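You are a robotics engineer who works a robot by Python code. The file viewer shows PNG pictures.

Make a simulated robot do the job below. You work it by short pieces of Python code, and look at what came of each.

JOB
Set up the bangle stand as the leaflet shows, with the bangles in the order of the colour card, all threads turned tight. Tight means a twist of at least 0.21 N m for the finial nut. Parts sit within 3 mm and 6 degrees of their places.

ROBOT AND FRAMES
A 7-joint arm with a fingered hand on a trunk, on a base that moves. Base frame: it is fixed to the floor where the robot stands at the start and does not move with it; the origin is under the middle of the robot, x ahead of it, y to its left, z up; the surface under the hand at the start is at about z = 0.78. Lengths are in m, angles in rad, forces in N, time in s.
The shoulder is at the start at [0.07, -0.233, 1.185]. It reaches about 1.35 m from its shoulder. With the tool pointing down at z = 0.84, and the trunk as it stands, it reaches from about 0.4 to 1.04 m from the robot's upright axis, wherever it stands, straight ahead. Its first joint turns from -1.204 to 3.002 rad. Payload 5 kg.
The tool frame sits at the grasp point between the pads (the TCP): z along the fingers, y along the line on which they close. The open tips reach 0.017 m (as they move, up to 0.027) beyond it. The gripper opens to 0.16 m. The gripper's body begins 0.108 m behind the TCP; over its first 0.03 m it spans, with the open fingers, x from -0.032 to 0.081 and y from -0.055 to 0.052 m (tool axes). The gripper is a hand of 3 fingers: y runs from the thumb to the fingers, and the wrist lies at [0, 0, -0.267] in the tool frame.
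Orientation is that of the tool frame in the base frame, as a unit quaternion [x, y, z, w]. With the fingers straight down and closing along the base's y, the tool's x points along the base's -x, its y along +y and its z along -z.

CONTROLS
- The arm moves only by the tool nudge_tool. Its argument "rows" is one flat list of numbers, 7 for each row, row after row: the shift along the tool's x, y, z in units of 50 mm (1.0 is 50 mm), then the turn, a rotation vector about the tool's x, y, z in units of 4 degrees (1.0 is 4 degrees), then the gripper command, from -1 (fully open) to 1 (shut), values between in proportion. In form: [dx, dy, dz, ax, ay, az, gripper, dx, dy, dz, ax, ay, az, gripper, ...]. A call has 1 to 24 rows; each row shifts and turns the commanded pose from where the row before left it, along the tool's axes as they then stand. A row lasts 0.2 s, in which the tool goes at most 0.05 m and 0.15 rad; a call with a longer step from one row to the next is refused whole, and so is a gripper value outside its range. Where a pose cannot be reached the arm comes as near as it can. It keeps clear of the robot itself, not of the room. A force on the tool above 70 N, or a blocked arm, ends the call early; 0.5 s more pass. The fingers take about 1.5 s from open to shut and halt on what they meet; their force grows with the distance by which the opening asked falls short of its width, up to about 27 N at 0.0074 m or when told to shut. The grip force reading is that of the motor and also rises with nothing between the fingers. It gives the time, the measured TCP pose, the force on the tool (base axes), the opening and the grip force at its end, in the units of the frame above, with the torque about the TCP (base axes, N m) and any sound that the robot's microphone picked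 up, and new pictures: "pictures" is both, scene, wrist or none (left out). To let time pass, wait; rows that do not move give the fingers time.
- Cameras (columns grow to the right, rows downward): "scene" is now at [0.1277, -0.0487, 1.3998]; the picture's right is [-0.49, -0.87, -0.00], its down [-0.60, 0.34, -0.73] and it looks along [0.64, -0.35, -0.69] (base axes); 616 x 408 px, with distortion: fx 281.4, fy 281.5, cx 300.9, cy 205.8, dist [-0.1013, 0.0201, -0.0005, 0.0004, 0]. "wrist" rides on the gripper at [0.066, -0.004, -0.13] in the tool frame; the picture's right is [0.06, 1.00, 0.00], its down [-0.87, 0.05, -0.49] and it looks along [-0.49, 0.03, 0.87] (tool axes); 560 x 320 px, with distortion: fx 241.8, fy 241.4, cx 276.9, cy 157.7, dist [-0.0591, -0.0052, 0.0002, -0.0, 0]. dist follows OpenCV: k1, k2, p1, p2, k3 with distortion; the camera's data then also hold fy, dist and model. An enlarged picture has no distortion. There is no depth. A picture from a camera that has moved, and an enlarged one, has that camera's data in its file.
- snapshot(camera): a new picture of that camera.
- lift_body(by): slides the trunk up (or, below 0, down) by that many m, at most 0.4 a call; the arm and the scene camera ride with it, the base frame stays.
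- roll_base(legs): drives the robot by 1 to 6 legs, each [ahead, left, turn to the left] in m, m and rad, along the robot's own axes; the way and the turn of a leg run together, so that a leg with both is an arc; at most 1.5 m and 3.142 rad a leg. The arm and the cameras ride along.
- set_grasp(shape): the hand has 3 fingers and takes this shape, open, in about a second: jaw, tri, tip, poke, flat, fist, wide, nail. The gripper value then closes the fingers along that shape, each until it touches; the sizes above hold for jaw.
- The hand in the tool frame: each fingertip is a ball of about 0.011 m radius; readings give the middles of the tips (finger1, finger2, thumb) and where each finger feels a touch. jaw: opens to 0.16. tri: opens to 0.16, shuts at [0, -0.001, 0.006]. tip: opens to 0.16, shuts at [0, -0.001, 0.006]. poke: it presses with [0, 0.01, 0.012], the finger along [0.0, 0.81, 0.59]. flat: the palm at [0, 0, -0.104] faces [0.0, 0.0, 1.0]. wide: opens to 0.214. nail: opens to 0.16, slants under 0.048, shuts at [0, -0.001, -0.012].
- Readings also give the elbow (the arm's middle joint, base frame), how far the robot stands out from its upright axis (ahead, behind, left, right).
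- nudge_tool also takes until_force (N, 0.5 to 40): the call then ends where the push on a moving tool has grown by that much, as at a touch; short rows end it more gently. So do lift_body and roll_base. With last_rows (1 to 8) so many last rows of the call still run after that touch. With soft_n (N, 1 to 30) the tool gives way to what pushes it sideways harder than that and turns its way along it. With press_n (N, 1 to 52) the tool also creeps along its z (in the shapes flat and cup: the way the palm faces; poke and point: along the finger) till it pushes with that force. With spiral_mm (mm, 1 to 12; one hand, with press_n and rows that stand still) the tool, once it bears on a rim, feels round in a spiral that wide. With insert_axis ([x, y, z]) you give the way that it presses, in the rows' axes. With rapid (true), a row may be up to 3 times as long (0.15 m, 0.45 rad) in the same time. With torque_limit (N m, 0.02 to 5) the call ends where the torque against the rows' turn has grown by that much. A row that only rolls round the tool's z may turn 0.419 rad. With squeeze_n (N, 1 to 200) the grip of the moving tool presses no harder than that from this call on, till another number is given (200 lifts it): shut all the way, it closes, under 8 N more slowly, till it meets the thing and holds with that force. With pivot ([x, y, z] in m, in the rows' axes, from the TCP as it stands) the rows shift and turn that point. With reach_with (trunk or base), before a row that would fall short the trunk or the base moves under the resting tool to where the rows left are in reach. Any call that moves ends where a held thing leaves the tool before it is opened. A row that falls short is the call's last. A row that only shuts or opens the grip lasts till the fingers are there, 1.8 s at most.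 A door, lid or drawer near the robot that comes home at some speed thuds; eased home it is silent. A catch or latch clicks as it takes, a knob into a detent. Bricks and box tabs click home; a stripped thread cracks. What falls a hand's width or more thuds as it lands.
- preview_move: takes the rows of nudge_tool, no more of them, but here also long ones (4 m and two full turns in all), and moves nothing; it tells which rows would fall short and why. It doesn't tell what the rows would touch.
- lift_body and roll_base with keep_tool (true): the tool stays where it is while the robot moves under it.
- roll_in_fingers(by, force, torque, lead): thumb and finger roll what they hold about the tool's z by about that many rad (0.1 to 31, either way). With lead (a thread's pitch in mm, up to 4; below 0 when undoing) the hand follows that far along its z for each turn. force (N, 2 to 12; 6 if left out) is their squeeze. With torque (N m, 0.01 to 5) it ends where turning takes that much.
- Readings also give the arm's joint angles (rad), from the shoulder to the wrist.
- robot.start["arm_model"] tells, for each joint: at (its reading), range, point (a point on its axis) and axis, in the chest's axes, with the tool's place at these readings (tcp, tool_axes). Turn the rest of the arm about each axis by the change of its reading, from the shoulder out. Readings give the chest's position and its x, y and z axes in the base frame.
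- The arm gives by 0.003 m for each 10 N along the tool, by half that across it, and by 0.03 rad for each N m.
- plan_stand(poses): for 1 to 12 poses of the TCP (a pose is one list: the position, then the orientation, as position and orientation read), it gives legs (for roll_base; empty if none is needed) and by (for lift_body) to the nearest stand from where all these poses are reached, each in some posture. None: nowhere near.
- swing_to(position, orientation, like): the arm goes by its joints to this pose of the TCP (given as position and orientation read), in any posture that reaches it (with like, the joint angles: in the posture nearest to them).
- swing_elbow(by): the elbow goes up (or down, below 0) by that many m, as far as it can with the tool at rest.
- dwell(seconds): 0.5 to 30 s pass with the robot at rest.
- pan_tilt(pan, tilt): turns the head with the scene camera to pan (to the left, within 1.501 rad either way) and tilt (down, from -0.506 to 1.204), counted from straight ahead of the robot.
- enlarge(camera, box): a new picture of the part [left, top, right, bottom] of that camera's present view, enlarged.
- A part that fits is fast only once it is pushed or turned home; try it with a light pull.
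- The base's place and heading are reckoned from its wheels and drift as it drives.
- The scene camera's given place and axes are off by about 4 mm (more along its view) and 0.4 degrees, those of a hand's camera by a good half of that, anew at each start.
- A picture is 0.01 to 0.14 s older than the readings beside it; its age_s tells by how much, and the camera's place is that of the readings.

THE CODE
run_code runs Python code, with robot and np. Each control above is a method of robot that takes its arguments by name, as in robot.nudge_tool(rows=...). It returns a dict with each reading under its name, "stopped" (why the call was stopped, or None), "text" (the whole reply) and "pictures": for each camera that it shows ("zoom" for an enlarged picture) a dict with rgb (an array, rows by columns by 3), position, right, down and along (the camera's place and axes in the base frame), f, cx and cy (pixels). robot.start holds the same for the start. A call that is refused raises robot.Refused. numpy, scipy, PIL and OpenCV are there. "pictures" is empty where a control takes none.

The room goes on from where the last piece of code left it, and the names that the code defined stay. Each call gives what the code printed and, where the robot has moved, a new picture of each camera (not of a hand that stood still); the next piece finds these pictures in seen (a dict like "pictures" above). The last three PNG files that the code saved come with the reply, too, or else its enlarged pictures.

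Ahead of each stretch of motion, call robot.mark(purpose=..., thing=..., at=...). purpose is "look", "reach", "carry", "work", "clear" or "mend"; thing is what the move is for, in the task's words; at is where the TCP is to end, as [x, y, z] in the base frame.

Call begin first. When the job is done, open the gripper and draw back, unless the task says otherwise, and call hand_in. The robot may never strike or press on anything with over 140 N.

Request:
begin()

```text
The code runs in /workdir/runs/start0.
time: 0.0
position: [0.6672, -0.692, 1.0361]
orientation: [0.001, 1.0, 0.0, -0.002]
ft_force: [0.6, -0.8, -0.5]
ft_torque: [-0.02, 0.01, 0.02]
opening: 0.16
grasp_force: 0.0
shape: jaw
fingertips: [[0.015, 0.0902, 0.0071], [-0.0145, 0.0893, 0.0072], [0.0002, -0.0922, 0.0049]]
joint angles: [-0.36, 2.332, 0.01, 1.674, -1.03, 0.648, 0.438]
elbow: [0.2428, -0.636, 1.5346]
trunk travel left (down, up): [-0.575, 0.365]
robot x, y, heading: [-0.0026, -0.001, -0.002]
stands out: [0.725, 0.28, 0.28, 0.797]
chest position: [0.0035, -0.0073, 1.1842]
chest axes: [[1.0, 0.0, -0.0032], [0.0, 1.0, 0.0057], [0.0032, -0.0057, 1.0]]
head pan, tilt: [-0.508, 0.75]
at 0 s; pictures: scene, wrist
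```

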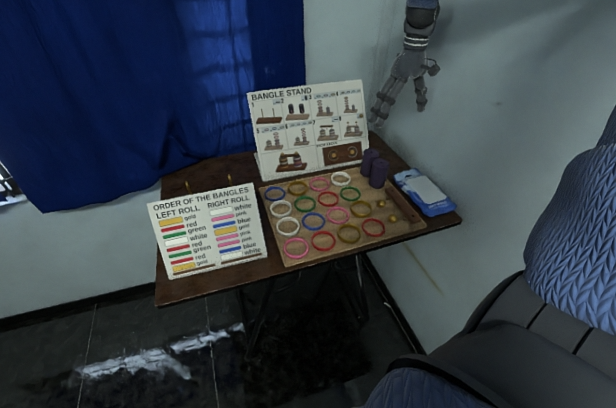

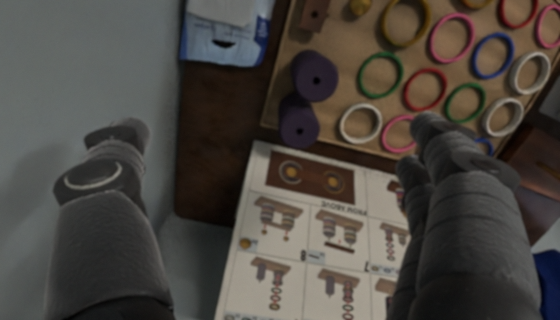

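```python
from PIL import Image
import cv2
print(robot.start.keys())
print({k:v for k,v in robot.start['pictures']['scene'].items() if k!='rgb'})
print(robot.start['arm_model'])
def save(p,name):
    Image.fromarray(np.asarray(p['rgb']).astype(np.uint8)).save(name)
def zoom(cam,box,name):
    r=robot.enlarge(camera=cam,box=box)
    p=r['pictures']['zoom']; save(p,name); return p
z1=zoom('scene',[240,72,380,184],'z1.png')
z2=zoom('scene',[140,170,280,290],'z2.png')
z3=zoom('scene',[250,140,440,275],'z3.png')
print(z1['rgb'].shape,{k:v for k,v in z1.items() if k!='rgb'})
```

```text
dict_keys(['stopped', 'text', 'time', 'position', 'orientation', 'ft_force', 'ft_torque', 'opening', 'grasp_force', 'shape', 'fingertips', 'joint angles', 'elbow', 'trunk travel left (down, up)', 'robot x, y, heading', 'stands out', 'chest position', 'chest axes', 'head pan, tilt', 'pictures', 'arm_model'])
{'position': array([ 0.1277, -0.0487,  1.3998]), 'right': array([-0.4864, -0.8737, -0.0034]), 'down': array([-0.5986,  0.3361, -0.7271]), 'along': array([ 0.6364, -0.3517, -0.6865]), 'f': 281.4, 'cx': 300.9, 'cy': 205.8, 'fy': 281.5, 'dist': array([-0.1013,  0.0201, -0.0005,  0.0004,  0.    ]), 'model': 'radial', 'age_s': 0.053}
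{'at': [-0.35867, 2.33246, 0.00995, 1.67342, -1.03027, 0.64769, 0.4386], 'range': [[-1.15192, 2.96706], [-0.40143, 2.56563], [-2.56563, 2.56563], [0.03491, 2.51327], [-1.46608, 1.46608], [-2.00713, 2.00713], [-3.00197, 3.00197]], 'point': [[0.0662, -0.1385, 0.0016], [0.0662, -0.2265, 0.002], [0.1066, -0.3478, 0.1117], [0.2365, -0.6306, 0.3548], [0.6353, -0.6243, 0.2056], [0.6598, -0.6765, 0.1311], [0.6601, -0.6771, 0.0761]], 'axis': [[0.0, -1.0, 0.0057], [-0.9375, 0.002, 0.348], [0.2402, -0.72, 0.6511], [0.2426, 0.694, 0.6779], [0.3352, -0.7157, 0.6127], [0.9054, 0.4245, 0.0005], [0.0054, -0.0105, -0.9999]], 'slides': [False, False, False, False, False, False, False], 'tcp': [0.6613, -0.6793, -0.1356], 'tool_axes': [[-1.0, 0.0001, -0.0054], [0.0002, 0.9999, -0.0105], [0.0054, -0.0105, -0.9999]]}
(411, 616, 3) {'position': array([ 0.1277, -0.0487,  1.3998]), 'right': array([-0.4864, -0.8737, -0.0034]), 'down': array([-0.5986,  0.3361, -0.7271]), 'along': array([ 0.6364, -0.3517, -0.6865]), 'f': 995.8, 'cx': 274.5, 'cy': 487.6, 'age_s': 0.053}
at 0 s; pictures: z1.png, z2.png, z3.png
```

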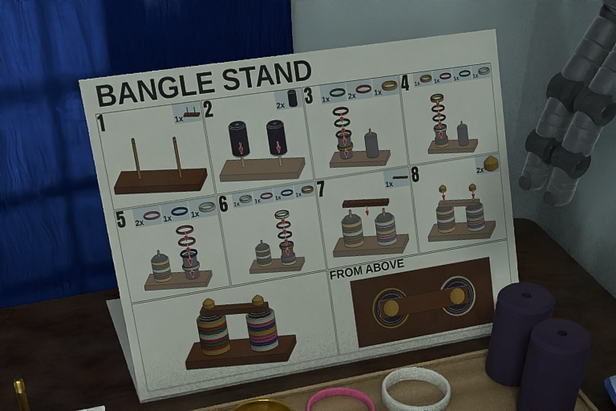

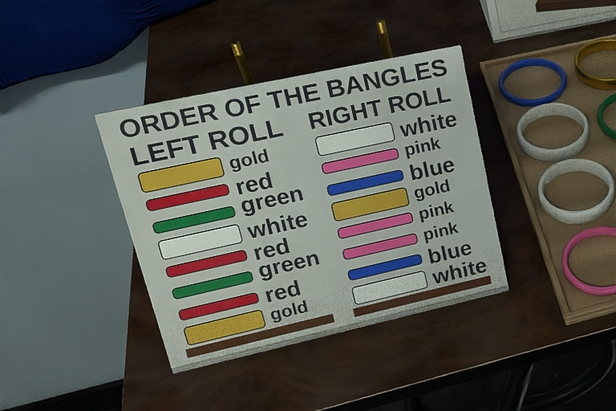

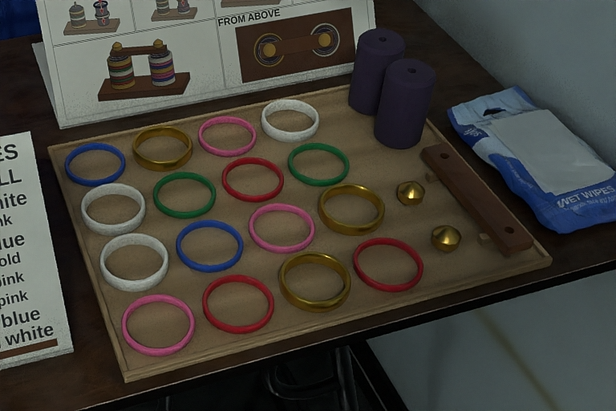

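```python
z1=zoom('scene',[245,88,315,135],'z1.png')
z2=zoom('scene',[300,84,370,131],'z2.png')
z3=zoom('scene',[252,118,322,165],'z3.png')
```

```text
at 0 s; pictures: z1.png, z2.png, z3.png
```

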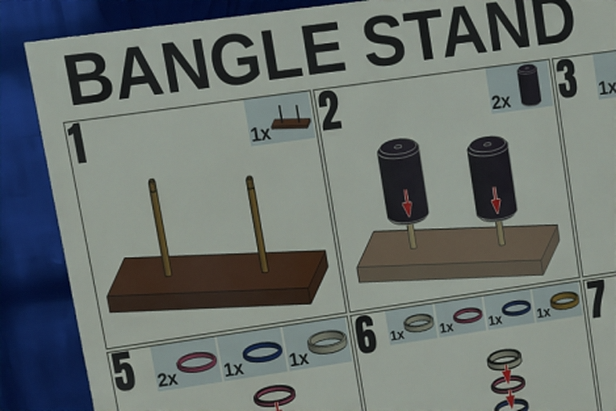

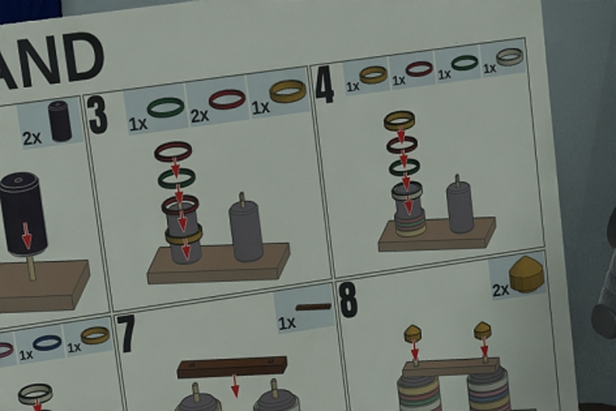

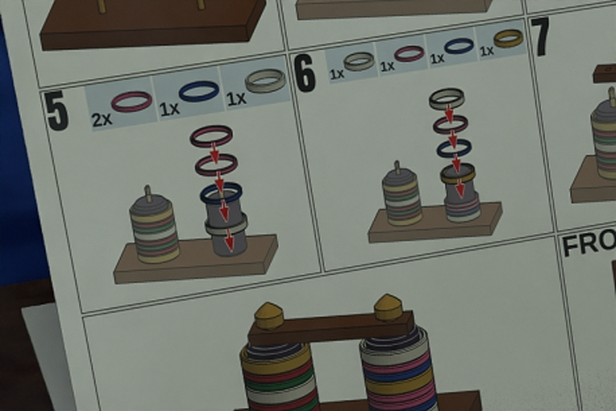

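```python
z1=zoom('scene',[305,108,375,155],'z1.png')
z2=zoom('scene',[262,130,372,185],'z2.png')
z3=zoom('scene',[350,170,435,235],'z3.png')
```

```text
at 0 s; pictures: z1.png, z2.png, z3.png
```

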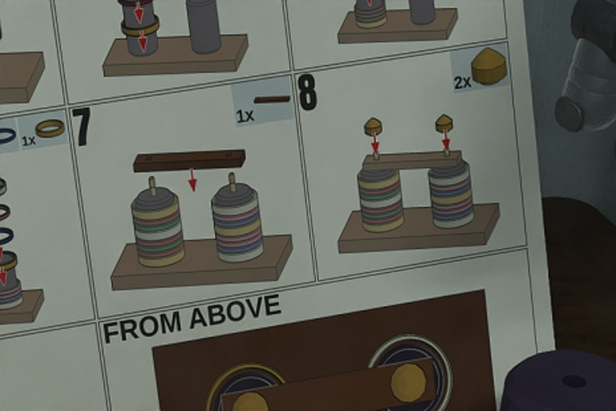

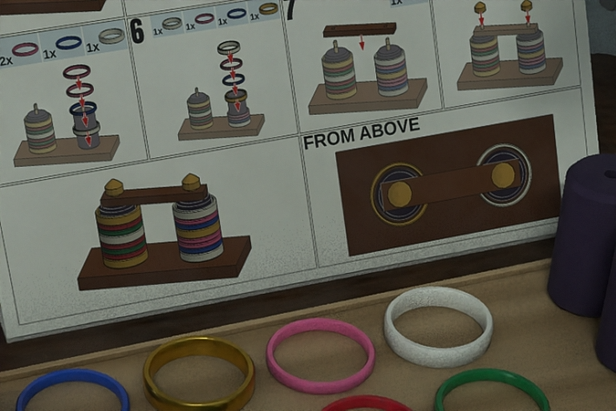

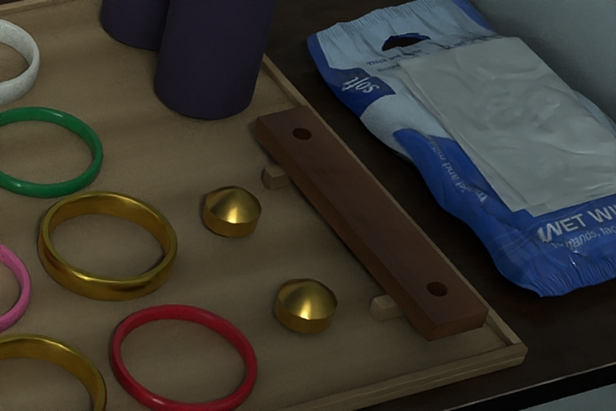

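```python
from scipy.spatial.transform import Rotation as Rot
np.set_printoptions(precision=4,suppress=True,linewidth=160)
def camR(p): return np.array([p['right'],p['down'],p['along']]).T
def ray(p,uv):
    uv=np.array(uv,float).reshape(-1,2)
    fy=p.get('fy',p['f'])
    K=np.array([[p['f'],0,p['cx']],[0,fy,p['cy']],[0,0,1]])
    d=np.array(p.get('dist',np.zeros(5)),float)
    n=cv2.undistortPointsIter(uv.reshape(-1,1,2),K,d,None,None,(3,50,1e-9)).reshape(-1,2)
    v=np.c_[n,np.ones(len(n))]@camR(p).T
    return v/np.linalg.norm(v,axis=1,keepdims=True)
def onz(p,uv,z):
    v=ray(p,uv); o=np.array(p['position'])
    P=o+v*((z-o[2])/v[:,2])[:,None]
    return P[0] if len(P)==1 else P
def proj(p,P):
    P=np.array(P,float).reshape(-1,3)
    c=(P-np.array(p['position']))@camR(p)
    fy=p.get('fy',p['f'])
    K=np.array([[p['f'],0,p['cx']],[0,fy,p['cy']],[0,0,1]])
    d=np.array(p.get('dist',np.zeros(5)),float)
    uv=cv2.projectPoints(c,np.zeros(3),np.zeros(3),K,d)[0].reshape(-1,2)
    return uv[0] if len(uv)==1 else uv
def tri(*obs):
    A=np.zeros((3,3));b=np.zeros(3)
    for p,uv in obs:
        v=ray(p,uv)[0];M=np.eye(3)-np.outer(v,v);A+=M;b+=M@np.array(p['position'])
    X=np.linalg.solve(A,b)
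    res=[np.linalg.norm(np.cross(X-np.array(p['position']),ray(p,uv)[0])) for p,uv in obs]
    return X,np.array(res)
S0=robot.start['pictures']['scene'];W0=robot.start['pictures']['wrist']
print({k:v for k,v in W0.items() if k!='rgb'})
wA=zoom('wrist',[260,0,420,160],'z1.png')
wB=zoom('wrist',[380,0,560,170],'z2.png')
sA=zoom('scene',[340,135,410,200],'z3.png')
for n,uv in dict(tableFL=(155,306),tableFR=(461,221),trayFL=(285,267),trayFR=(427,226),trayBL=(258,188),cardL=(167,279),cardR=(268,255)).items():
    print(n,onz(S0,uv,0.78))
```

```text
{'position': array([ 0.6016, -0.695 ,  1.1684]), 'right': array([-0.0613,  0.9981, -0.    ]), 'down': array([0.8704, 0.0535, 0.4893]), 'along': array([ 0.4884,  0.03  , -0.8721]), 'f': 241.8, 'cx': 276.9, 'cy': 157.7, 'fy': 241.4, 'dist': array([-0.0591, -0.0052,  0.0002, -0.    ,  0.    ]), 'model': 'radial', 'age_s': 0.036}
tableFL [0.5673 0.1107 0.78  ]
tableFR [ 0.3971 -0.7682  0.78  ]
trayFL [ 0.5187 -0.2163  0.78  ]
trayFR [ 0.437  -0.6562  0.78  ]
trayBL [ 0.8529 -0.2806  0.78  ]
cardL [0.631  0.0692 0.78  ]
cardR [ 0.5758 -0.1934  0.78  ]
at 0 s; pictures: z1.png, z2.png, z3.png
```

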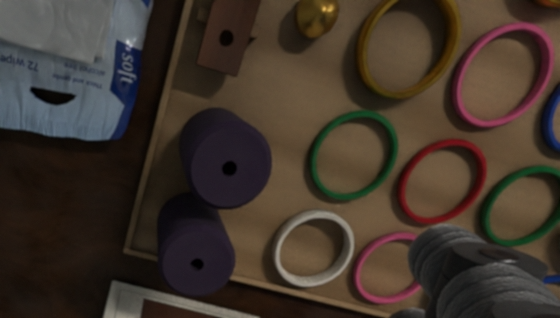

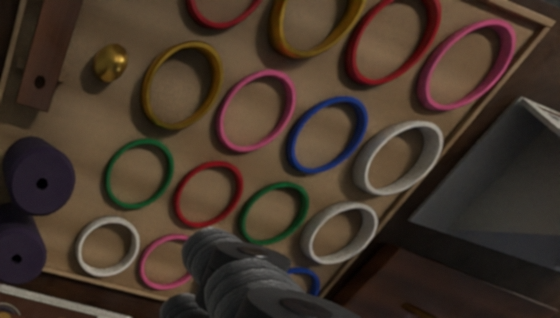

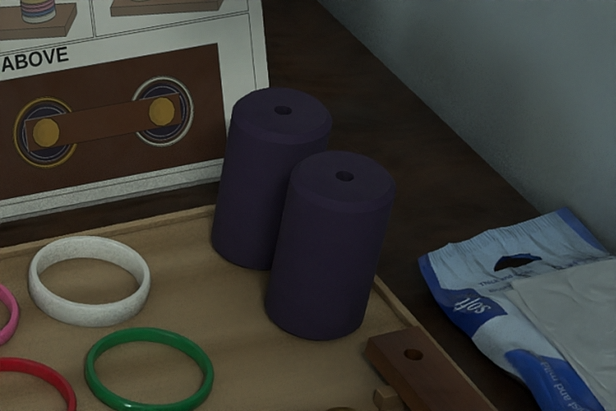

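```python
print('near roll',tri((sA,(344,176)),(wA,(229,168))))
print('far roll',tri((sA,(283,110)),(wA,(197,264))))
print('bar hole',tri((sA,(413,354)),(wA,(227,38))))
print('white',tri((sA,(89,275)),(wA,(314,250))))
print('green',tri((sA,(149,367)),(wA,(354,156))))
sB=zoom('scene',[140,165,270,250],'z1.png')
wC=zoom('wrist',[460,80,560,220],'z2.png')
sC=zoom('scene',[175,165,245,205],'z3.png')
```

```text
near roll (array([ 0.6594, -0.6438,  0.8792]), array([0.0023, 0.0023]))
far roll (array([ 0.7247, -0.6569,  0.8787]), array([0.002, 0.002]))
bar hole (array([ 0.5878, -0.6455,  0.8108]), array([0.0021, 0.0021]))
white (array([ 0.7388, -0.5466,  0.7978]), array([0.0016, 0.0016]))
green (array([ 0.6604, -0.5317,  0.7945]), array([0.0022, 0.0022]))
at 0 s; pictures: z1.png, z2.png, z3.png
```

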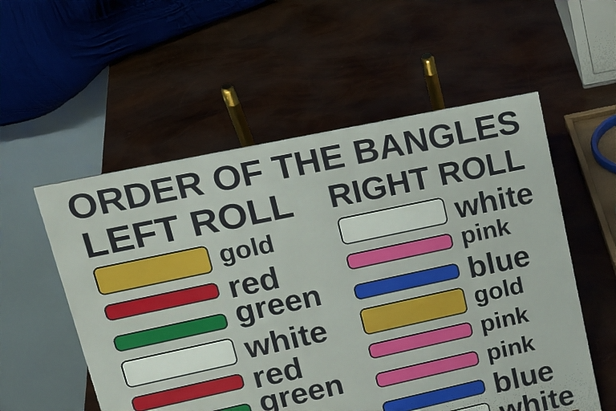

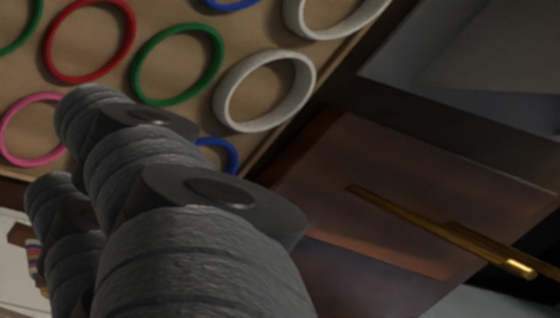

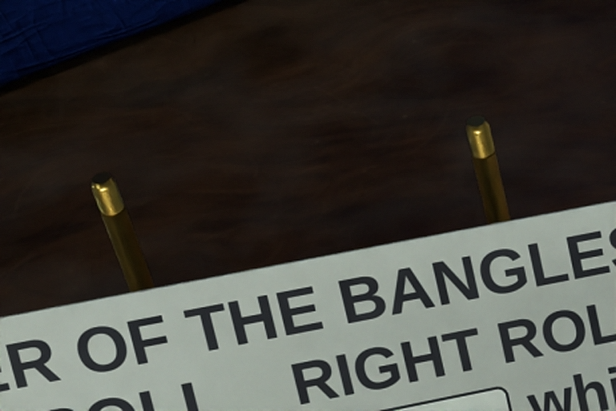

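```python
X,res=tri((sC,(478,122)),(wC,(532,274)));print('right rod top',X,res)
print('left rod top',onz(sC,(101,180),X[2]))
print('right rod base',[onz(wC,(352,189),z) for z in (0.79,0.80,0.81)])
print('left rod base',[onz(wC,(452,226),z) for z in (0.79,0.80,0.81)])
for z in (0.88,0.9,0.92,0.94): print('card top',z,onz(sB,(35,187),z),onz(sB,(538,92),z))
print('card top right', tri((sB,(538,92)),(wB,(523,98))))
wD=zoom('wrist',[420,0,560,80],'z1.png')
sD=zoom('scene',[240,170,350,275],'z2.png')
```

```text
right rod top [ 0.7846 -0.1787  0.9197] [0.0003 0.0003]
left rod top [ 0.8141 -0.0622  0.9197]
right rod base [array([ 0.7939, -0.1594,  0.79  ]), array([ 0.7888, -0.1735,  0.8   ]), array([ 0.7837, -0.1877,  0.81  ])]
left rod base [array([ 0.8281, -0.0357,  0.79  ]), array([ 0.8221, -0.0532,  0.8   ]), array([ 0.8161, -0.0706,  0.81  ])]
card top 0.88 [0.8291 0.0584 0.88  ] [ 0.766  -0.2397  0.88  ]
card top 0.9 [0.8022 0.0543 0.9   ] [ 0.7415 -0.2323  0.9   ]
card top 0.92 [0.7752 0.0502 0.92  ] [ 0.7169 -0.225   0.92  ]
card top 0.94 [0.7482 0.046  0.94  ] [ 0.6923 -0.2176  0.94  ]
card top right (array([ 0.6255, -0.2505,  0.9079]), array([0.0777, 0.0777]))
at 0 s; pictures: z1.png, z2.png
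```

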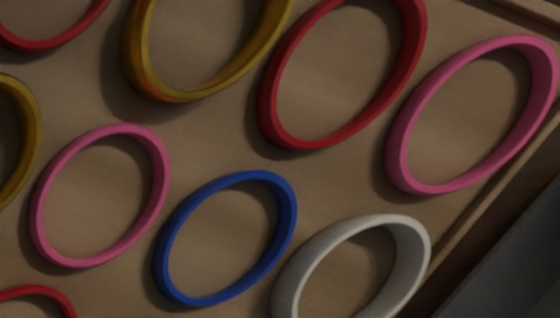

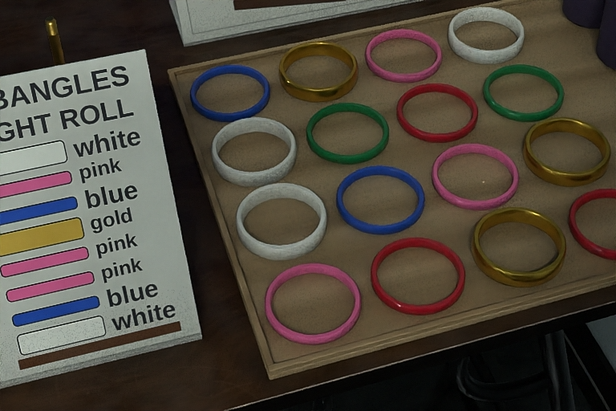

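```python
def zraw(cam,box):
    return robot.enlarge(camera=cam,box=[float(b) for b in box])['pictures']['zoom']
def rectify(pics,x0,x1,y0,y1,z,res=0.0005):
    # picture up = +x, picture left = +y
    xs=np.arange(x1,x0,-res);ys=np.arange(y1,y0,-res)
    Y,X=np.meshgrid(ys,xs)
    P=np.c_[X.ravel(),Y.ravel(),np.full(X.size,z)]
    out=np.zeros(X.shape+(3,),np.uint8);best=np.full(X.shape,-1e9)
    for p in pics:
        c=(P-np.array(p['position']))@camR(p)
        if 'dist' in p: uv=proj(p,P)
        else: uv=np.c_[c[:,0]/c[:,2]*p['f']+p['cx'],c[:,1]/c[:,2]*p['f']+p['cy']]
        h,w=p['rgb'].shape[:2]
        u=uv[:,0].reshape(X.shape).astype(np.float32);v=uv[:,1].reshape(X.shape).astype(np.float32)
        m=np.minimum(np.minimum(u,w-1-u),np.minimum(v,h-1-v))
        im=cv2.remap(np.asarray(p['rgb']).astype(np.uint8),u,v,cv2.INTER_CUBIC)
        k=(m>0)&(m>best);out[k]=im[k];best[k]=m[k]
    return out
def gam(im,g=0.7): return (255*(np.asarray(im)/255.)**g).astype(np.uint8)
SZ=[zraw('scene',[x,y,x+100,y+66]) for x in (245,335) for y in (150,205)]
WZ=[zraw('wrist',[x,y,x+110,y+63]) for x in (255,350,450) for y in (0,50,100)]
a=rectify(SZ,0.42,0.88,-0.72,-0.2,0.797);b=rectify(WZ,0.42,0.88,-0.72,-0.2,0.797)
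Image.fromarray(gam(a)).save('z1.png');Image.fromarray(gam(b)).save('z2.png')
print([p['f'] for p in SZ],[p['f'] for p in WZ])
```

```text
[1721.4, 1718.1, 1675.9, 1669.9] [1125.2, 1177.0, 1205.9, 1027.7, 1114.2, 1148.7, 742.8, 870.6, 925.8]
at 0 s; pictures: z1.png, z2.png
```

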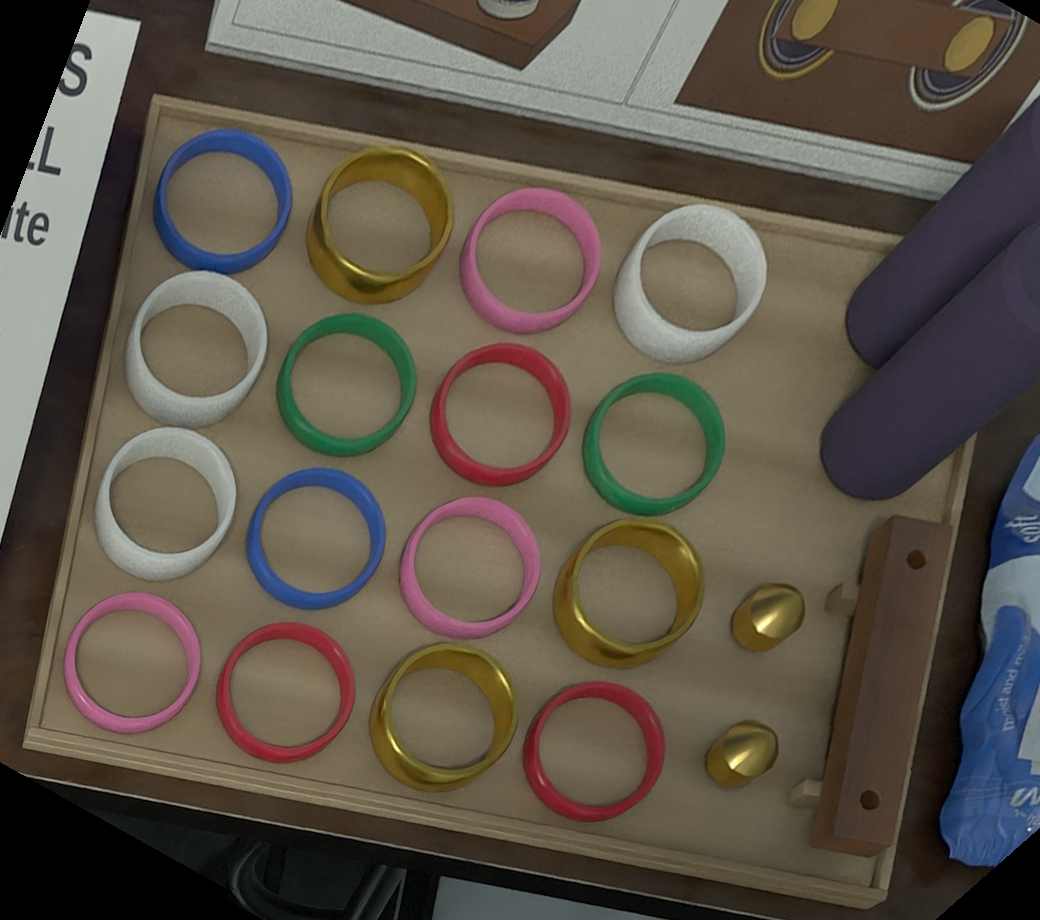

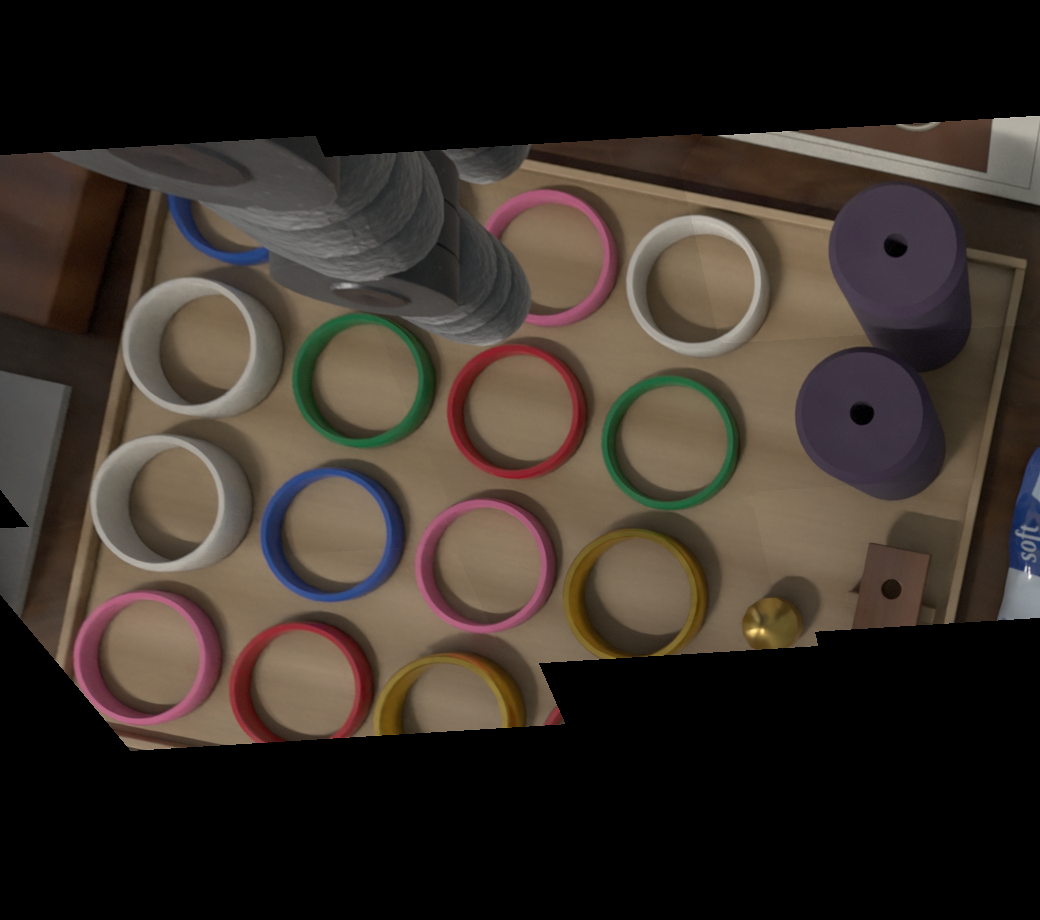

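```python
h=zoom('scene',[330,0,500,130],'z1.png')
print('card rear right bottom',onz(wB,(412,225),0.78),'front',onz(wB,(523,98),0.78))
print('base corners',onz(wC,(345,112),0.80),onz(wC,(556,196),0.80))
w=zoom('wrist',[440,40,560,200],'z2.png'); wE=w
Image.fromarray(gam(cv2.resize(np.asarray(W0['rgb']).astype(np.uint8),None,fx=2,fy=2,interpolation=cv2.INTER_CUBIC))).save('z3.png')
print(robot.start['text'])
```

```text
card rear right bottom [ 0.6959 -0.2052  0.78  ] front [ 0.5695 -0.1808  0.78  ]
base corners [ 0.718  -0.2268  0.8   ] [0.7845 0.0166 0.8   ]
time: 0.0
position: [0.6672, -0.692, 1.0361]
orientation: [0.001, 1.0, 0.0, -0.002]
ft_force: [0.6, -0.8, -0.5]
ft_torque: [-0.02, 0.01, 0.02]
opening: 0.16
grasp_force: 0.0
shape: jaw
fingertips: [[0.015, 0.0902, 0.0071], [-0.0145, 0.0893, 0.0072], [0.0002, -0.0922, 0.0049]]
joint angles: [-0.36, 2.332, 0.01, 1.674, -1.03, 0.648, 0.438]
elbow: [0.2428, -0.636, 1.5346]
trunk travel left (down, up): [-0.575, 0.365]
robot x, y, heading: [-0.0026, -0.001, -0.002]
stands out: [0.725, 0.28, 0.28, 0.797]
chest position: [0.0035, -0.0073, 1.1842]
chest axes: [[1.0, 0.0, -0.0032], [0.0, 1.0, 0.0057], [0.0032, -0.0057, 1.0]]
head pan, tilt: [-0.508, 0.75]
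at 0 s; pictures: z1.png, z2.png, z3.png
```

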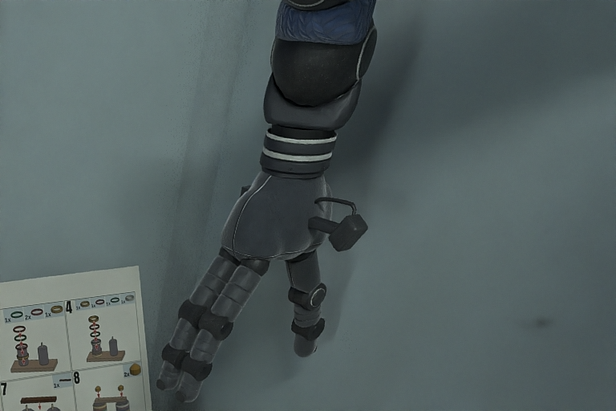

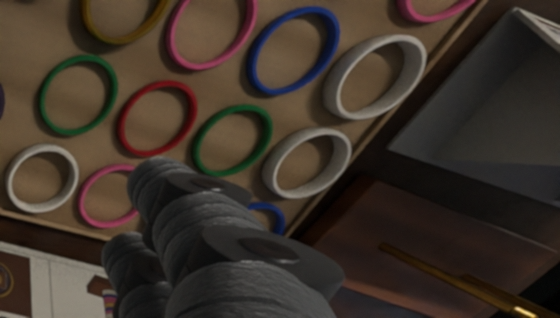

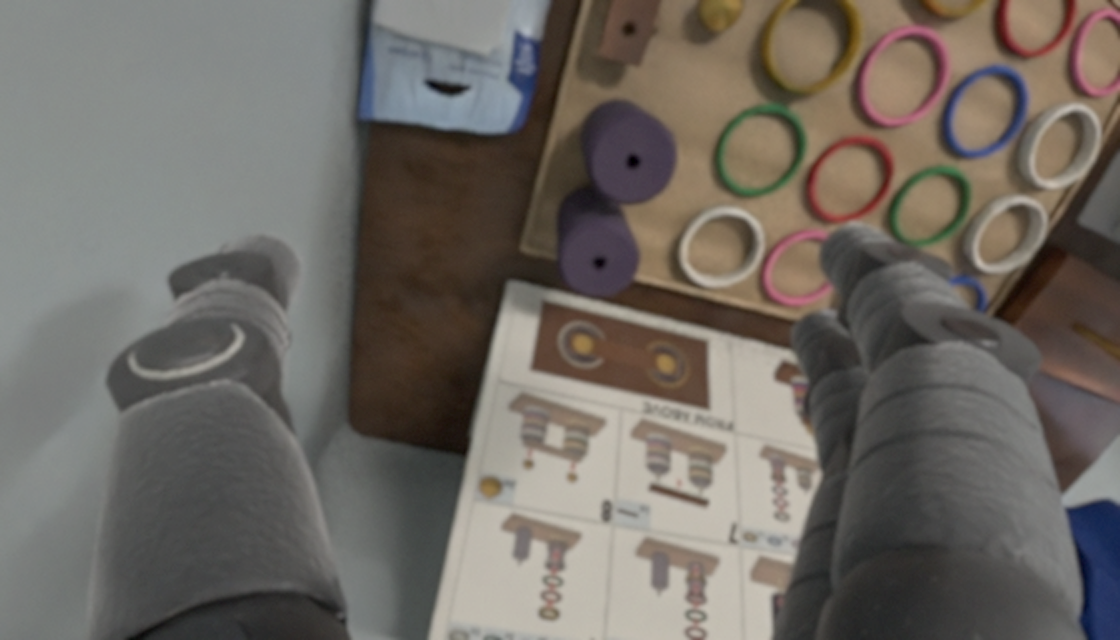

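```python
R0=np.diag([-1.,1,-1])
def Rz(deg): return Rot.from_euler('z',deg,degrees=True).as_matrix()
def RY(deg): return Rz(deg)@R0
def gv(w): return float(np.clip(1-2*w/0.16,-1,1))
class St: pass
st=St(); st.r=robot.start; st.w=0.16
def pose(r=None):
    r=r or st.r
    return np.array(r['position'],float),Rot.from_quat(r['orientation']).as_matrix()
def yaw_of(R):
    M=R@R0.T; return np.degrees(np.arctan2(M[1,0],M[0,0]))
def mkrows(p,R,seq):
    rows=[]
    for (q,Q,w) in seq:
        d=R.T@(np.array(q)-p)/0.05
        a=Rot.from_matrix(R.T@Q).as_rotvec()/np.radians(4)
        rows+=[*map(float,d),*map(float,a),gv(w)]
        p=np.array(q,float);R=Q
    return rows
def show(r):
    p,R=pose(r)
    print('t %.1f'%r['time'],'p',p,'yaw %.1f'%yaw_of(R),'z-axis',R[:,2],'F',r['ft_force'],'T',r['ft_torque'],'open',r['opening'],'gf',r['grasp_force'],'stopped',r['stopped'])
c1=zraw('scene',[140,235,200,285]);c2=zraw('scene',[235,225,295,275]);c3=zraw('scene',[135,185,195,235]);c4=zraw('scene',[225,165,285,215])
Image.fromarray(np.vstack([np.hstack([c3['rgb'],c4['rgb']]),np.hstack([c1['rgb'],c2['rgb']])]).astype(np.uint8)).save('z1.png')
print(c1['rgb'].shape)
print('roll near',onz(wA,(229,168),0.879),'far',onz(wA,(197,264),0.879))
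p,R=pose()
for tgt,ys in [((0.80,-0.12,0.83),(-15,-100,-195)),((0.80,-0.12,0.83),(80,165)),((0.55,-0.5,0.80),(-100,-190,-235)),((0.55,-0.5,0.80),(80,170,215))]:
    seq=[(tgt,RY(y),0.1) for y in ys]
    print(tgt,ys,robot.preview_move(rows=mkrows(p,R,seq))['text'])
```

```text
(411, 616, 3)
roll near [ 0.6574 -0.6451  0.879 ] far [ 0.7226 -0.658   0.879 ]
(0.8, -0.12, 0.83) (-15, -100, -195) would fall short: row 1, 2, 3 (row 1: joint 1, 2 at its end (1 is at the shoulder); short by 0.084 m and 0.035 rad; another posture of the arm reaches the last pose; with reach_with the robot looks for a place from which the rows are in reach)
fingertips at the last pose, as now bent (base frame): [[0.791, -0.209, 0.825], [0.762, -0.201, 0.825], [0.823, -0.029, 0.828]]
(0.8, -0.12, 0.83) (80, 165) would fall short: row 1, 2 (row 1: joint 1, 2 at its end (1 is at the shoulder); short by 0.084 m and 0.192 rad; another posture of the arm reaches the last pose; with reach_with the robot looks for a place from which the rows are in reach)
fingertips at the last pose, as now bent (base frame): [[0.791, -0.209, 0.825], [0.762, -0.201, 0.825], [0.823, -0.029, 0.828]]
(0.55, -0.5, 0.8) (-100, -190, -235) would fall short: row 2, 3 (row 2: joint 7 at its end (1 is at the shoulder); short by 0.001 m and 1.117 rad; another posture of the arm reaches the last pose; with reach_with the robot looks for a place from which the rows are in reach)
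fingertips at the last pose, as now bent (base frame): [[0.485, -0.562, 0.794], [0.468, -0.538, 0.794], [0.626, -0.445, 0.797]]
(0.55, -0.5, 0.8) (80, 170, 215) every row is in reach
fingertips at the last pose, as now bent (base frame): [[0.614, -0.563, 0.795], [0.59, -0.581, 0.795], [0.497, -0.423, 0.796]]
at 0 s; pictures: scene, wrist, z1.png
```

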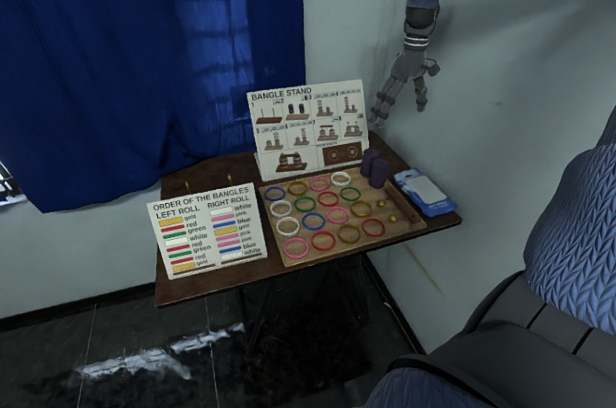

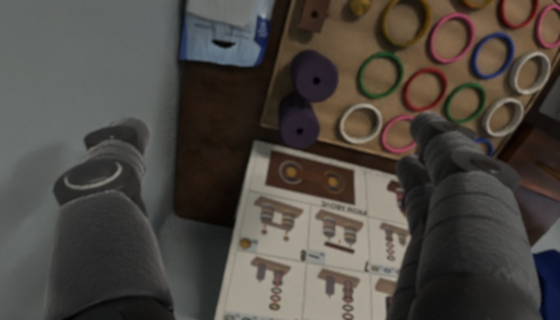

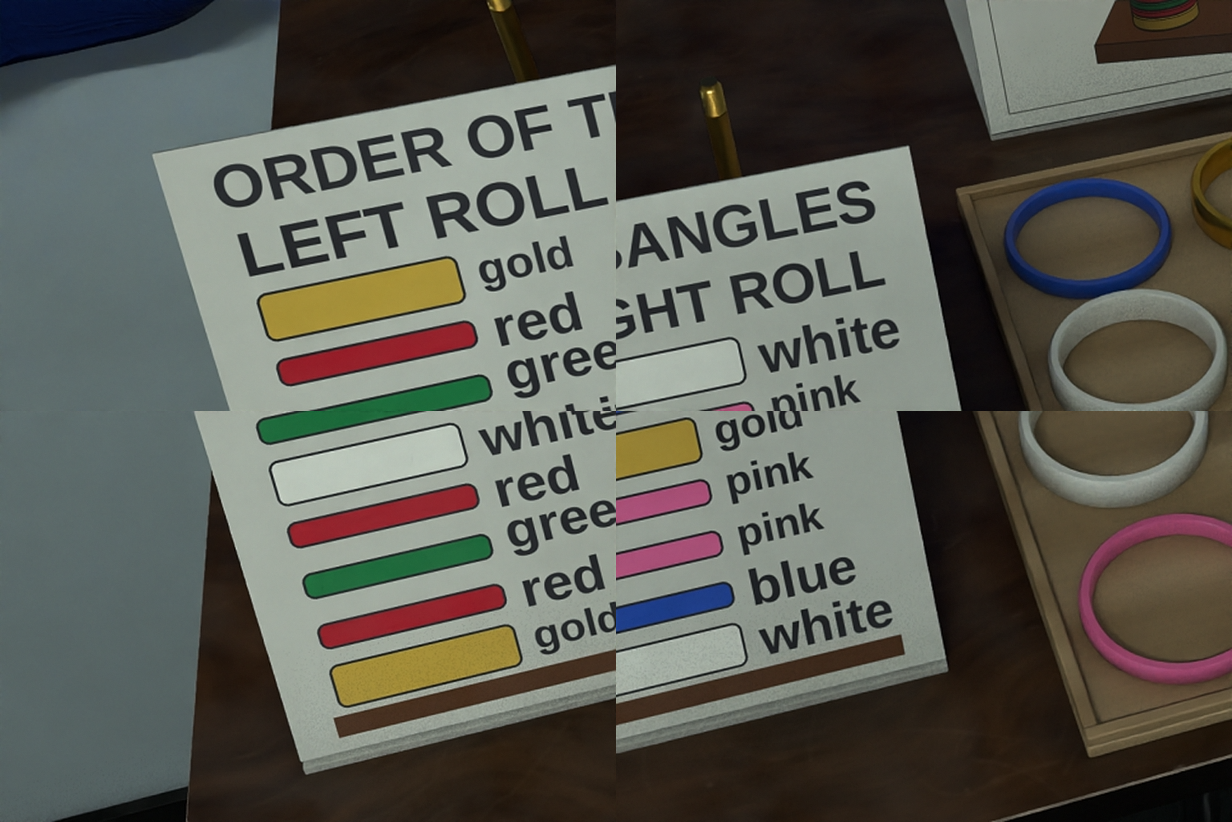

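```python
from scipy.optimize import least_squares
def cardfit():
    obs=[(c1,(304,773-411)),(c2,(947-616,672-411)),(c3,(153,154)),(c4,(908-616,146))]
    BL=onz(*obs[0],0.78);BR=onz(*obs[1],0.78)
    print('card bottom',BL,BR,np.linalg.norm(BL-BR))
    for z in (0.92,0.93,0.94,0.95,0.96):
        a=onz(*obs[2],z);b=onz(*obs[3],z);print(z,a,b,np.linalg.norm(a-b))
cardfit()
AM=robot.start['arm_model']
q_at=np.array(AM['at']);rng=np.array(AM['range']);pts=np.array(AM['point']);axs=np.array(AM['axis'])
def fk(q):
    T=np.eye(4);P=[]
    for i in range(7):
        P.append((T@np.r_[pts[i],1])[:3])
        Ri=Rot.from_rotvec(axs[i]/np.linalg.norm(axs[i])*(q[i]-q_at[i])).as_matrix()
        Ti=np.eye(4);Ti[:3,:3]=Ri;Ti[:3,3]=pts[i]-Ri@pts[i];T=T@Ti
    return (T@np.r_[AM['tcp'],1])[:3],T[:3,:3]@np.array(AM['tool_axes']).T,np.array(P)
print(fk(q_at))
p,R=pose()
way=[((0.657,-0.645,0.865),-12),((0.66,-0.6,1.03),-12),((0.814,-0.06,1.03),-15),((0.814,-0.06,0.87),-15),((0.814,-0.06,0.96),-15),((0.72,-0.657,0.95),-12),((0.72,-0.657,0.865),-12),((0.785,-0.18,1.03),-15),((0.785,-0.18,0.87),-15),((0.7,-0.3,0.96),70),((0.58,-0.52,0.8),130),((0.814,-0.06,0.96),165),((0.814,-0.06,0.815),165),((0.55,-0.27,0.8),200),((0.785,-0.18,0.815),165),((0.50,-0.5,0.8),210)]
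for off in [(0,0,0.15),(0,0,0.3),(0,0,0.36),(0,0.15,0),(0,0.3,0),(0,0.15,0.2),(0,0.3,0.2),(0,0.15,0.35),(0,0.3,0.35)]:
    seq=[(np.array(t)-off,RY(y),0.1) for t,y in way]
    try: print(off,robot.preview_move(rows=mkrows(p,R,seq[:9]))['text'].split('\n')[0])
    except robot.Refused as e: print(off,e)
    try: print('    ',robot.preview_move(rows=mkrows(p,R,seq[9:]))['text'].split('\n')[0])
    except robot.Refused as e: print(off,e)
print(robot.plan_stand(poses=[[*t,*Rot.from_matrix(RY(y)).as_quat()] for t,y in way[:12]])['text'])
```

```text
card bottom [0.6252 0.0643 0.78  ] [ 0.5701 -0.1897  0.78  ] 0.25987836958099697
0.92 [0.7749 0.0508 0.92  ] [ 0.7174 -0.2247  0.92  ] 0.2814592276111833
0.93 [0.7614 0.0487 0.93  ] [ 0.7051 -0.2211  0.93  ] 0.2755930494617215
0.94 [0.7479 0.0466 0.94  ] [ 0.6928 -0.2174  0.94  ] 0.26972687131225953
0.95 [0.7344 0.0446 0.95  ] [ 0.6805 -0.2137  0.95  ] 0.2638606931627976
0.96 [0.7209 0.0425 0.96  ] [ 0.6682 -0.2101  0.96  ] 0.2579945150133357
(array([ 0.6613, -0.6793, -0.1356]), array([[-1.    ,  0.0002,  0.0054],
       [ 0.0001,  0.9999, -0.0105],
       [-0.0054, -0.0105, -0.9999]]), array([[ 0.0662, -0.1385,  0.0016],
       [ 0.0662, -0.2265,  0.002 ],
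       [ 0.1066, -0.3478,  0.1117],
       [ 0.2365, -0.6306,  0.3548],
       [ 0.6353, -0.6243,  0.2056],
       [ 0.6598, -0.6765,  0.1311],
       [ 0.6601, -0.6771,  0.0761]]))
(0, 0, 0.15) would fall short: row 3, 4, 5, 6, 8, 9 (row 3: joint 1, 2 at its end (1 is at the shoulder); short by 0.13 m and 0.0 rad; another posture of the arm reaches the last pose; with reach_with the robot looks for a place from which the rows are in reach)
     would fall short: row 3, 4, 5, 6, 7 (row 3: joint 1, 2 at its end (1 is at the shoulder); short by 0.196 m and 0.227 rad; another posture of the arm reaches the last pose; with reach_with the robot looks for a place from which the rows are in reach)
(0, 0, 0.3) would fall short: row 1, 3, 4, 5, 6, 7, 8, 9 (row 1: joint 1 at its end (1 is at the shoulder); short by 0.004 m and 0.0 rad; another posture of the arm reaches the last pose; with reach_with the robot looks for a place from which the rows are in reach)
     would fall short: row 1, 2, 3, 4, 5, 6, 7 (row 1: joint 1, 2 at its end (1 is at the shoulder); short by 0.007 m and 0.017 rad; another posture of the arm reaches the last pose; with reach_with the robot looks for a place from which the rows are in reach)
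(0, 0, 0.36) would fall short: row 1, 2, 3, 4, 5, 6, 7, 8, 9 (row 1: joint 1 at its end (1 is at the shoulder); short by 0.065 m and 0.017 rad; another posture of the arm reaches the last pose; with reach_with the robot looks for a place from which the rows are in reach)
     would fall short: row 1, 2, 3, 4, 5, 6, 7 (row 1: joint 1, 2 at its end (1 is at the shoulder); short by 0.058 m and 0.122 rad; another posture of the arm reaches the last pose; with reach_with the robot looks for a place from which the rows are in reach)
(0, 0.15, 0) would fall short: row 4 (row 4: joint 1, 2 at its end (1 is at the shoulder); short by 0.021 m and 0.0 rad; another posture of the arm reaches the last pose; with reach_with the robot looks for a place from which the rows are in reach)
     would fall short: row 4 (row 4: joint 1, 2 at its end (1 is at the shoulder); short by 0.085 m and 0.0 rad; another posture of the arm reaches the last pose; with reach_with the robot looks for a place from which the rows are in reach)
(0, 0.3, 0) every row is in reach
     every row is in reach
(0, 0.15, 0.2) would fall short: row 3, 4, 5, 6, 9 (row 3: joint 1, 2 at its end (1 is at the shoulder); short by 0.026 m and 0.0 rad; another posture of the arm reaches the last pose; with reach_with the robot looks for a place from which the rows are in reach)
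     would fall short: row 3, 4, 5, 6, 7 (row 3: joint 1, 2 at its end (1 is at the shoulder); short by 0.081 m and 0.087 rad; another posture of the arm reaches the last pose; with reach_with the robot looks for a place from which the rows are in reach)
(0, 0.3, 0.2) would fall short: row 4, 7, 8 (row 4: joint 1, 2 at its end (1 is at the shoulder); short by 0.039 m and 0.0 rad; another posture of the arm reaches the last pose; with reach_with the robot looks for a place from which the rows are in reach)
     would fall short: row 4, 5, 6 (row 4: joint 1, 2 at its end (1 is at the shoulder); short by 0.094 m and 0.0 rad; another posture of the arm reaches the last pose; with reach_with the robot looks for a place from which the rows are in reach)
(0, 0.15, 0.35) would fall short: row 1, 2, 3, 4, 5, 6, 7, 8, 9 (row 1: joint 1 at its end (1 is at the shoulder); short by 0.072 m and 0.035 rad; another posture of the arm reaches the last pose; with reach_with the robot looks for a place from which the rows are in reach)
     would fall short: row 2, 3, 4, 5, 6, 7 (row 2: joint 1, 2 at its end (1 is at the shoulder); short by 0.245 m and 0.855 rad; another posture of the arm reaches the last pose; with reach_with the robot looks for a place from which the rows are in reach)
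(0, 0.3, 0.35) would fall short: row 1, 2, 3, 4, 5, 6, 7, 8, 9 (row 1: joint 1 at its end (1 is at the shoulder); short by 0.123 m and 0.052 rad; another posture of the arm reaches the last pose; with reach_with the robot looks for a place from which the rows are in reach)
     would fall short: row 2, 3, 4, 5, 6, 7 (row 2: joint 1 at its end (1 is at the shoulder); short by 0.233 m and 0.82 rad; another posture of the arm reaches the last pose; with reach_with the robot looks for a place from which the rows are in reach)
legs: []
by: 0.0
at 0 s; pictures: scene, wrist
```

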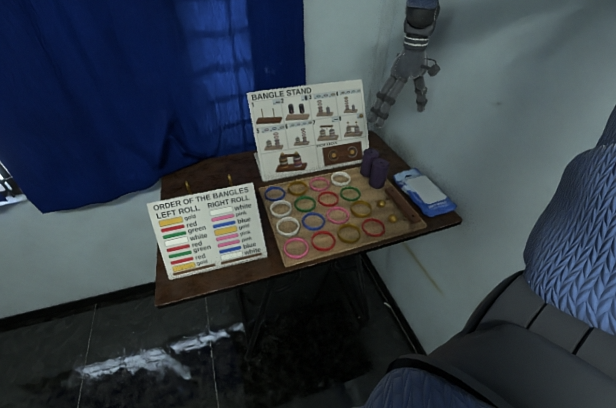

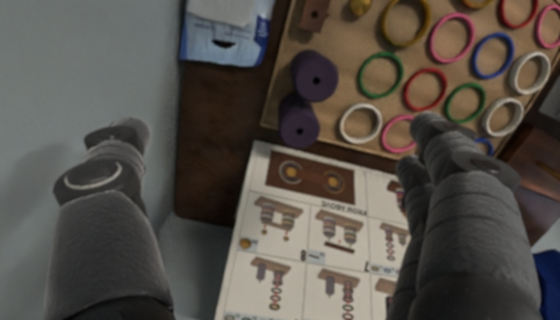

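```python
chest0=np.array(robot.start['chest position']);chR=np.array(robot.start['chest axes']).T
def ik(p,R,q0,off=(0,0,0),hd=0):
    Rh=Rz(hd)
    pl=chR.T@(Rh.T@(np.array(p)-np.array(off))-chest0);Rl=chR.T@Rh.T@R
    mid=rng.mean(1);half=(rng[:,1]-rng[:,0])/2
    def f(q):
        a,B,_=fk(q)
        return np.r_[(a-pl)*100,Rot.from_matrix(B@Rl.T).as_rotvec()*30,0.3*((q-mid)/half)[:6]**4]
    s=least_squares(f,q0,bounds=(rng[:,0]-0.5,rng[:,1]+0.5))
    return s.x
tests=[('rollfar',(0.72,-0.657,0.865),-12),('nut',(0.50,-0.58,0.80),-12),('Lhigh',(0.814,-0.06,1.04),-15),('Llow',(0.814,-0.06,0.815),-15),('Rlow',(0.785,-0.18,0.815),-15),('b_nl',(0.55,-0.27,0.795),-12),('b_fl',(0.78,-0.32,0.795),-12)]
for off,hd in [((0,0.3,0),0),((0,0.38,0),0),((0.08,0.3,0),0),((0.08,0.38,0),0),((0.05,0.2,0),15),((0,0,0),30),((0,0.3,-0.08),0)]:
    print(off,hd)
    for n,t,y in tests:
        q=ik(t,RY(y),q_at,off,hd);m=np.minimum(q-rng[:,0],rng[:,1]-q)
        el=Rz(hd)@(chR@fk(q)[2][3]+chest0)+off
        print('   %-8s'%n,np.round(q,2),'margin %.2f'%m[:6].min(),'elbow',np.round(el,2))
```

```text
(0, 0.3, 0) 0
   rollfar  [-0.95  2.27 -0.06  0.97 -0.68  0.9   0.42] margin 0.20 elbow [ 0.38 -0.36  1.36]
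   nut      [-0.23  2.   -0.43  1.61 -0.87  0.39  0.35] margin 0.56 elbow [ 0.15 -0.45  1.39]
   Lhigh    [-0.79  2.52  0.71  1.63 -1.2   0.59  1.1 ] margin 0.05 elbow [ 0.42 -0.24  1.49]
   Llow     [-1.06  2.49  0.68  1.66 -0.97  0.35  1.2 ] margin 0.07 elbow [ 0.49 -0.25  1.38]
   Rlow     [-0.97  2.38  0.51  1.67 -0.92  0.37  1.06] margin 0.18 elbow [ 0.43 -0.31  1.4 ]
   b_nl     [-0.52  2.07  0.06  2.09 -0.93  0.14  0.92] margin 0.43 elbow [ 0.24 -0.43  1.4 ]
   b_fl     [-0.95  2.31  0.35  1.51 -0.86  0.44  0.8 ] margin 0.20 elbow [ 0.41 -0.34  1.38]
(0, 0.38, 0) 0
   rollfar  [-1.11  2.3  -0.29  0.73 -0.15  1.13  0.76] margin 0.04 elbow [ 0.41 -0.28  1.31]
   nut      [-0.35  1.99 -0.39  1.4  -0.86  0.5   0.22] margin 0.58 elbow [ 0.18 -0.37  1.37]
   Lhigh    [-0.75  2.47  0.6   1.58 -1.18  0.61  0.98] margin 0.09 elbow [ 0.4  -0.19  1.5 ]
   Llow     [-1.02  2.44  0.58  1.62 -0.94  0.38  1.09] margin 0.13 elbow [ 0.46 -0.2   1.39]
   Rlow     [-0.94  2.34  0.42  1.58 -0.9   0.41  0.93] margin 0.21 elbow [ 0.41 -0.25  1.39]
   b_nl     [-0.42  2.04 -0.08  1.97 -0.92  0.2   0.76] margin 0.53 elbow [ 0.21 -0.36  1.4 ]
   b_fl     [-0.96  2.29  0.28  1.39 -0.83  0.52  0.69] margin 0.20 elbow [ 0.4  -0.27  1.37]
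(0.08, 0.3, 0) 0
   rollfar  [-0.73  2.15 -0.08  1.15 -0.86  0.72  0.28] margin 0.42 elbow [ 0.38 -0.41  1.39]
   nut      [ 0.05  2.02 -0.73  1.73 -0.85  0.35  0.31] margin 0.55 elbow [ 0.17 -0.45  1.41]
   Lhigh    [-0.68  2.44  0.66  1.85 -1.16  0.55  1.21] margin 0.13 elbow [ 0.45 -0.28  1.51]
   Llow     [-0.98  2.42  0.62  1.88 -0.95  0.26  1.29] margin 0.15 elbow [ 0.53 -0.29  1.4 ]
   Rlow     [-0.86  2.29  0.43  1.87 -0.92  0.28  1.11] margin 0.27 elbow [ 0.46 -0.34  1.41]
   b_nl     [-0.27  2.02 -0.19  2.23 -0.93  0.07  0.91] margin 0.28 elbow [ 0.25 -0.44  1.4 ]
   b_fl     [-0.81  2.21  0.26  1.71 -0.87  0.34  0.82] margin 0.34 elbow [ 0.42 -0.38  1.4 ]
(0.08, 0.38, 0) 0
   rollfar  [-0.9   2.2  -0.21  0.93 -0.6   0.95  0.36] margin 0.25 elbow [ 0.43 -0.31  1.36]
   nut      [-0.05  2.   -0.7   1.53 -0.83  0.46  0.2 ] margin 0.57 elbow [ 0.19 -0.38  1.39]
   Lhigh    [-0.61  2.39  0.53  1.8  -1.15  0.56  1.08] margin 0.17 elbow [ 0.42 -0.22  1.51]
   Llow     [-0.92  2.35  0.51  1.83 -0.93  0.29  1.16] margin 0.21 elbow [ 0.5  -0.24  1.41]
   Rlow     [-0.81  2.24  0.34  1.78 -0.91  0.32  0.97] margin 0.32 elbow [ 0.43 -0.28  1.41]
   b_nl     [-0.15  2.02 -0.36  2.11 -0.91  0.14  0.74] margin 0.41 elbow [ 0.22 -0.37  1.41]
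   b_fl     [-0.8   2.18  0.19  1.59 -0.86  0.4   0.69] margin 0.35 elbow [ 0.41 -0.31  1.39]
(0.05, 0.2, 0) 15
   rollfar  [-0.1   2.05 -0.66  1.42 -0.86  0.58  0.39] margin 0.51 elbow [ 0.36 -0.49  1.42]
   nut      [ 0.59  2.15 -1.3   1.93 -0.84  0.25  0.42] margin 0.41 elbow [ 0.16 -0.52  1.42]
   Lhigh    [-0.49  2.34  0.45  1.95 -1.13  0.54  1.38] margin 0.23 elbow [ 0.49 -0.33  1.52]
   Llow     [-0.83  2.28  0.44  1.97 -0.92  0.23  1.45] margin 0.28 elbow [ 0.58 -0.33  1.41]
   Rlow     [-0.64  2.14  0.2   1.99 -0.93  0.22  1.26] margin 0.42 elbow [ 0.51 -0.4   1.41]
   b_nl     [ 0.15  2.03 -0.66  2.38 -0.91 -0.    1.09] margin 0.14 elbow [ 0.31 -0.5   1.42]
   b_fl     [-0.46  2.04 -0.07  1.86 -0.91  0.25  0.95] margin 0.52 elbow [ 0.45 -0.45  1.39]
(0, 0, 0) 30
   rollfar  [ 0.4   2.14 -1.07  1.75 -0.89  0.41  0.65] margin 0.42 elbow [ 0.34 -0.64  1.45]
   nut      [ 0.79  2.31 -1.48  2.23 -0.85  0.09  0.72] margin 0.26 elbow [ 0.19 -0.67  1.43]
   Lhigh    [-0.49  2.34  0.43  1.93 -1.13  0.54  1.62] margin 0.23 elbow [ 0.56 -0.4   1.52]
   Llow     [-0.83  2.28  0.43  1.95 -0.92  0.24  1.69] margin 0.29 elbow [ 0.65 -0.38  1.41]
   Rlow     [-0.6   2.13  0.18  2.04 -0.94  0.19  1.54] margin 0.44 elbow [ 0.59 -0.48  1.41]
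   b_nl     [-0.02  2.04 -0.49  2.52 -0.89 -0.09  1.53] margin -0.01 elbow [ 0.46 -0.59  1.42]
   b_fl     [-0.29  2.02 -0.22  2.   -0.91  0.18  1.24] margin 0.51 elbow [ 0.52 -0.56  1.4 ]
(0, 0.3, -0.08) 0
   rollfar  [-0.86  2.3  -0.09  0.94 -0.82  0.97  0.31] margin 0.26 elbow [ 0.38 -0.35  1.32]
   nut      [-0.14  2.09 -0.47  1.63 -0.92  0.48  0.34] margin 0.48 elbow [ 0.14 -0.43  1.36]
   Lhigh    [-0.7   2.56  0.69  1.57 -1.26  0.69  1.04] margin 0.00 elbow [ 0.4  -0.22  1.45]
   Llow     [-0.97  2.48  0.71  1.67 -1.06  0.42  1.18] margin 0.08 elbow [ 0.46 -0.26  1.34]
   Rlow     [-0.86  2.37  0.53  1.67 -1.02  0.44  1.03] margin 0.19 elbow [ 0.41 -0.31  1.35]
   b_nl     [-0.34  2.12  0.01  2.11 -0.99  0.26  0.93] margin 0.40 elbow [ 0.2  -0.41  1.37]
   b_fl     [-0.84  2.31  0.36  1.52 -0.97  0.49  0.76] margin 0.26 elbow [ 0.38 -0.34  1.34]
at 0 s; pictures: none, as the robot has not moved
```

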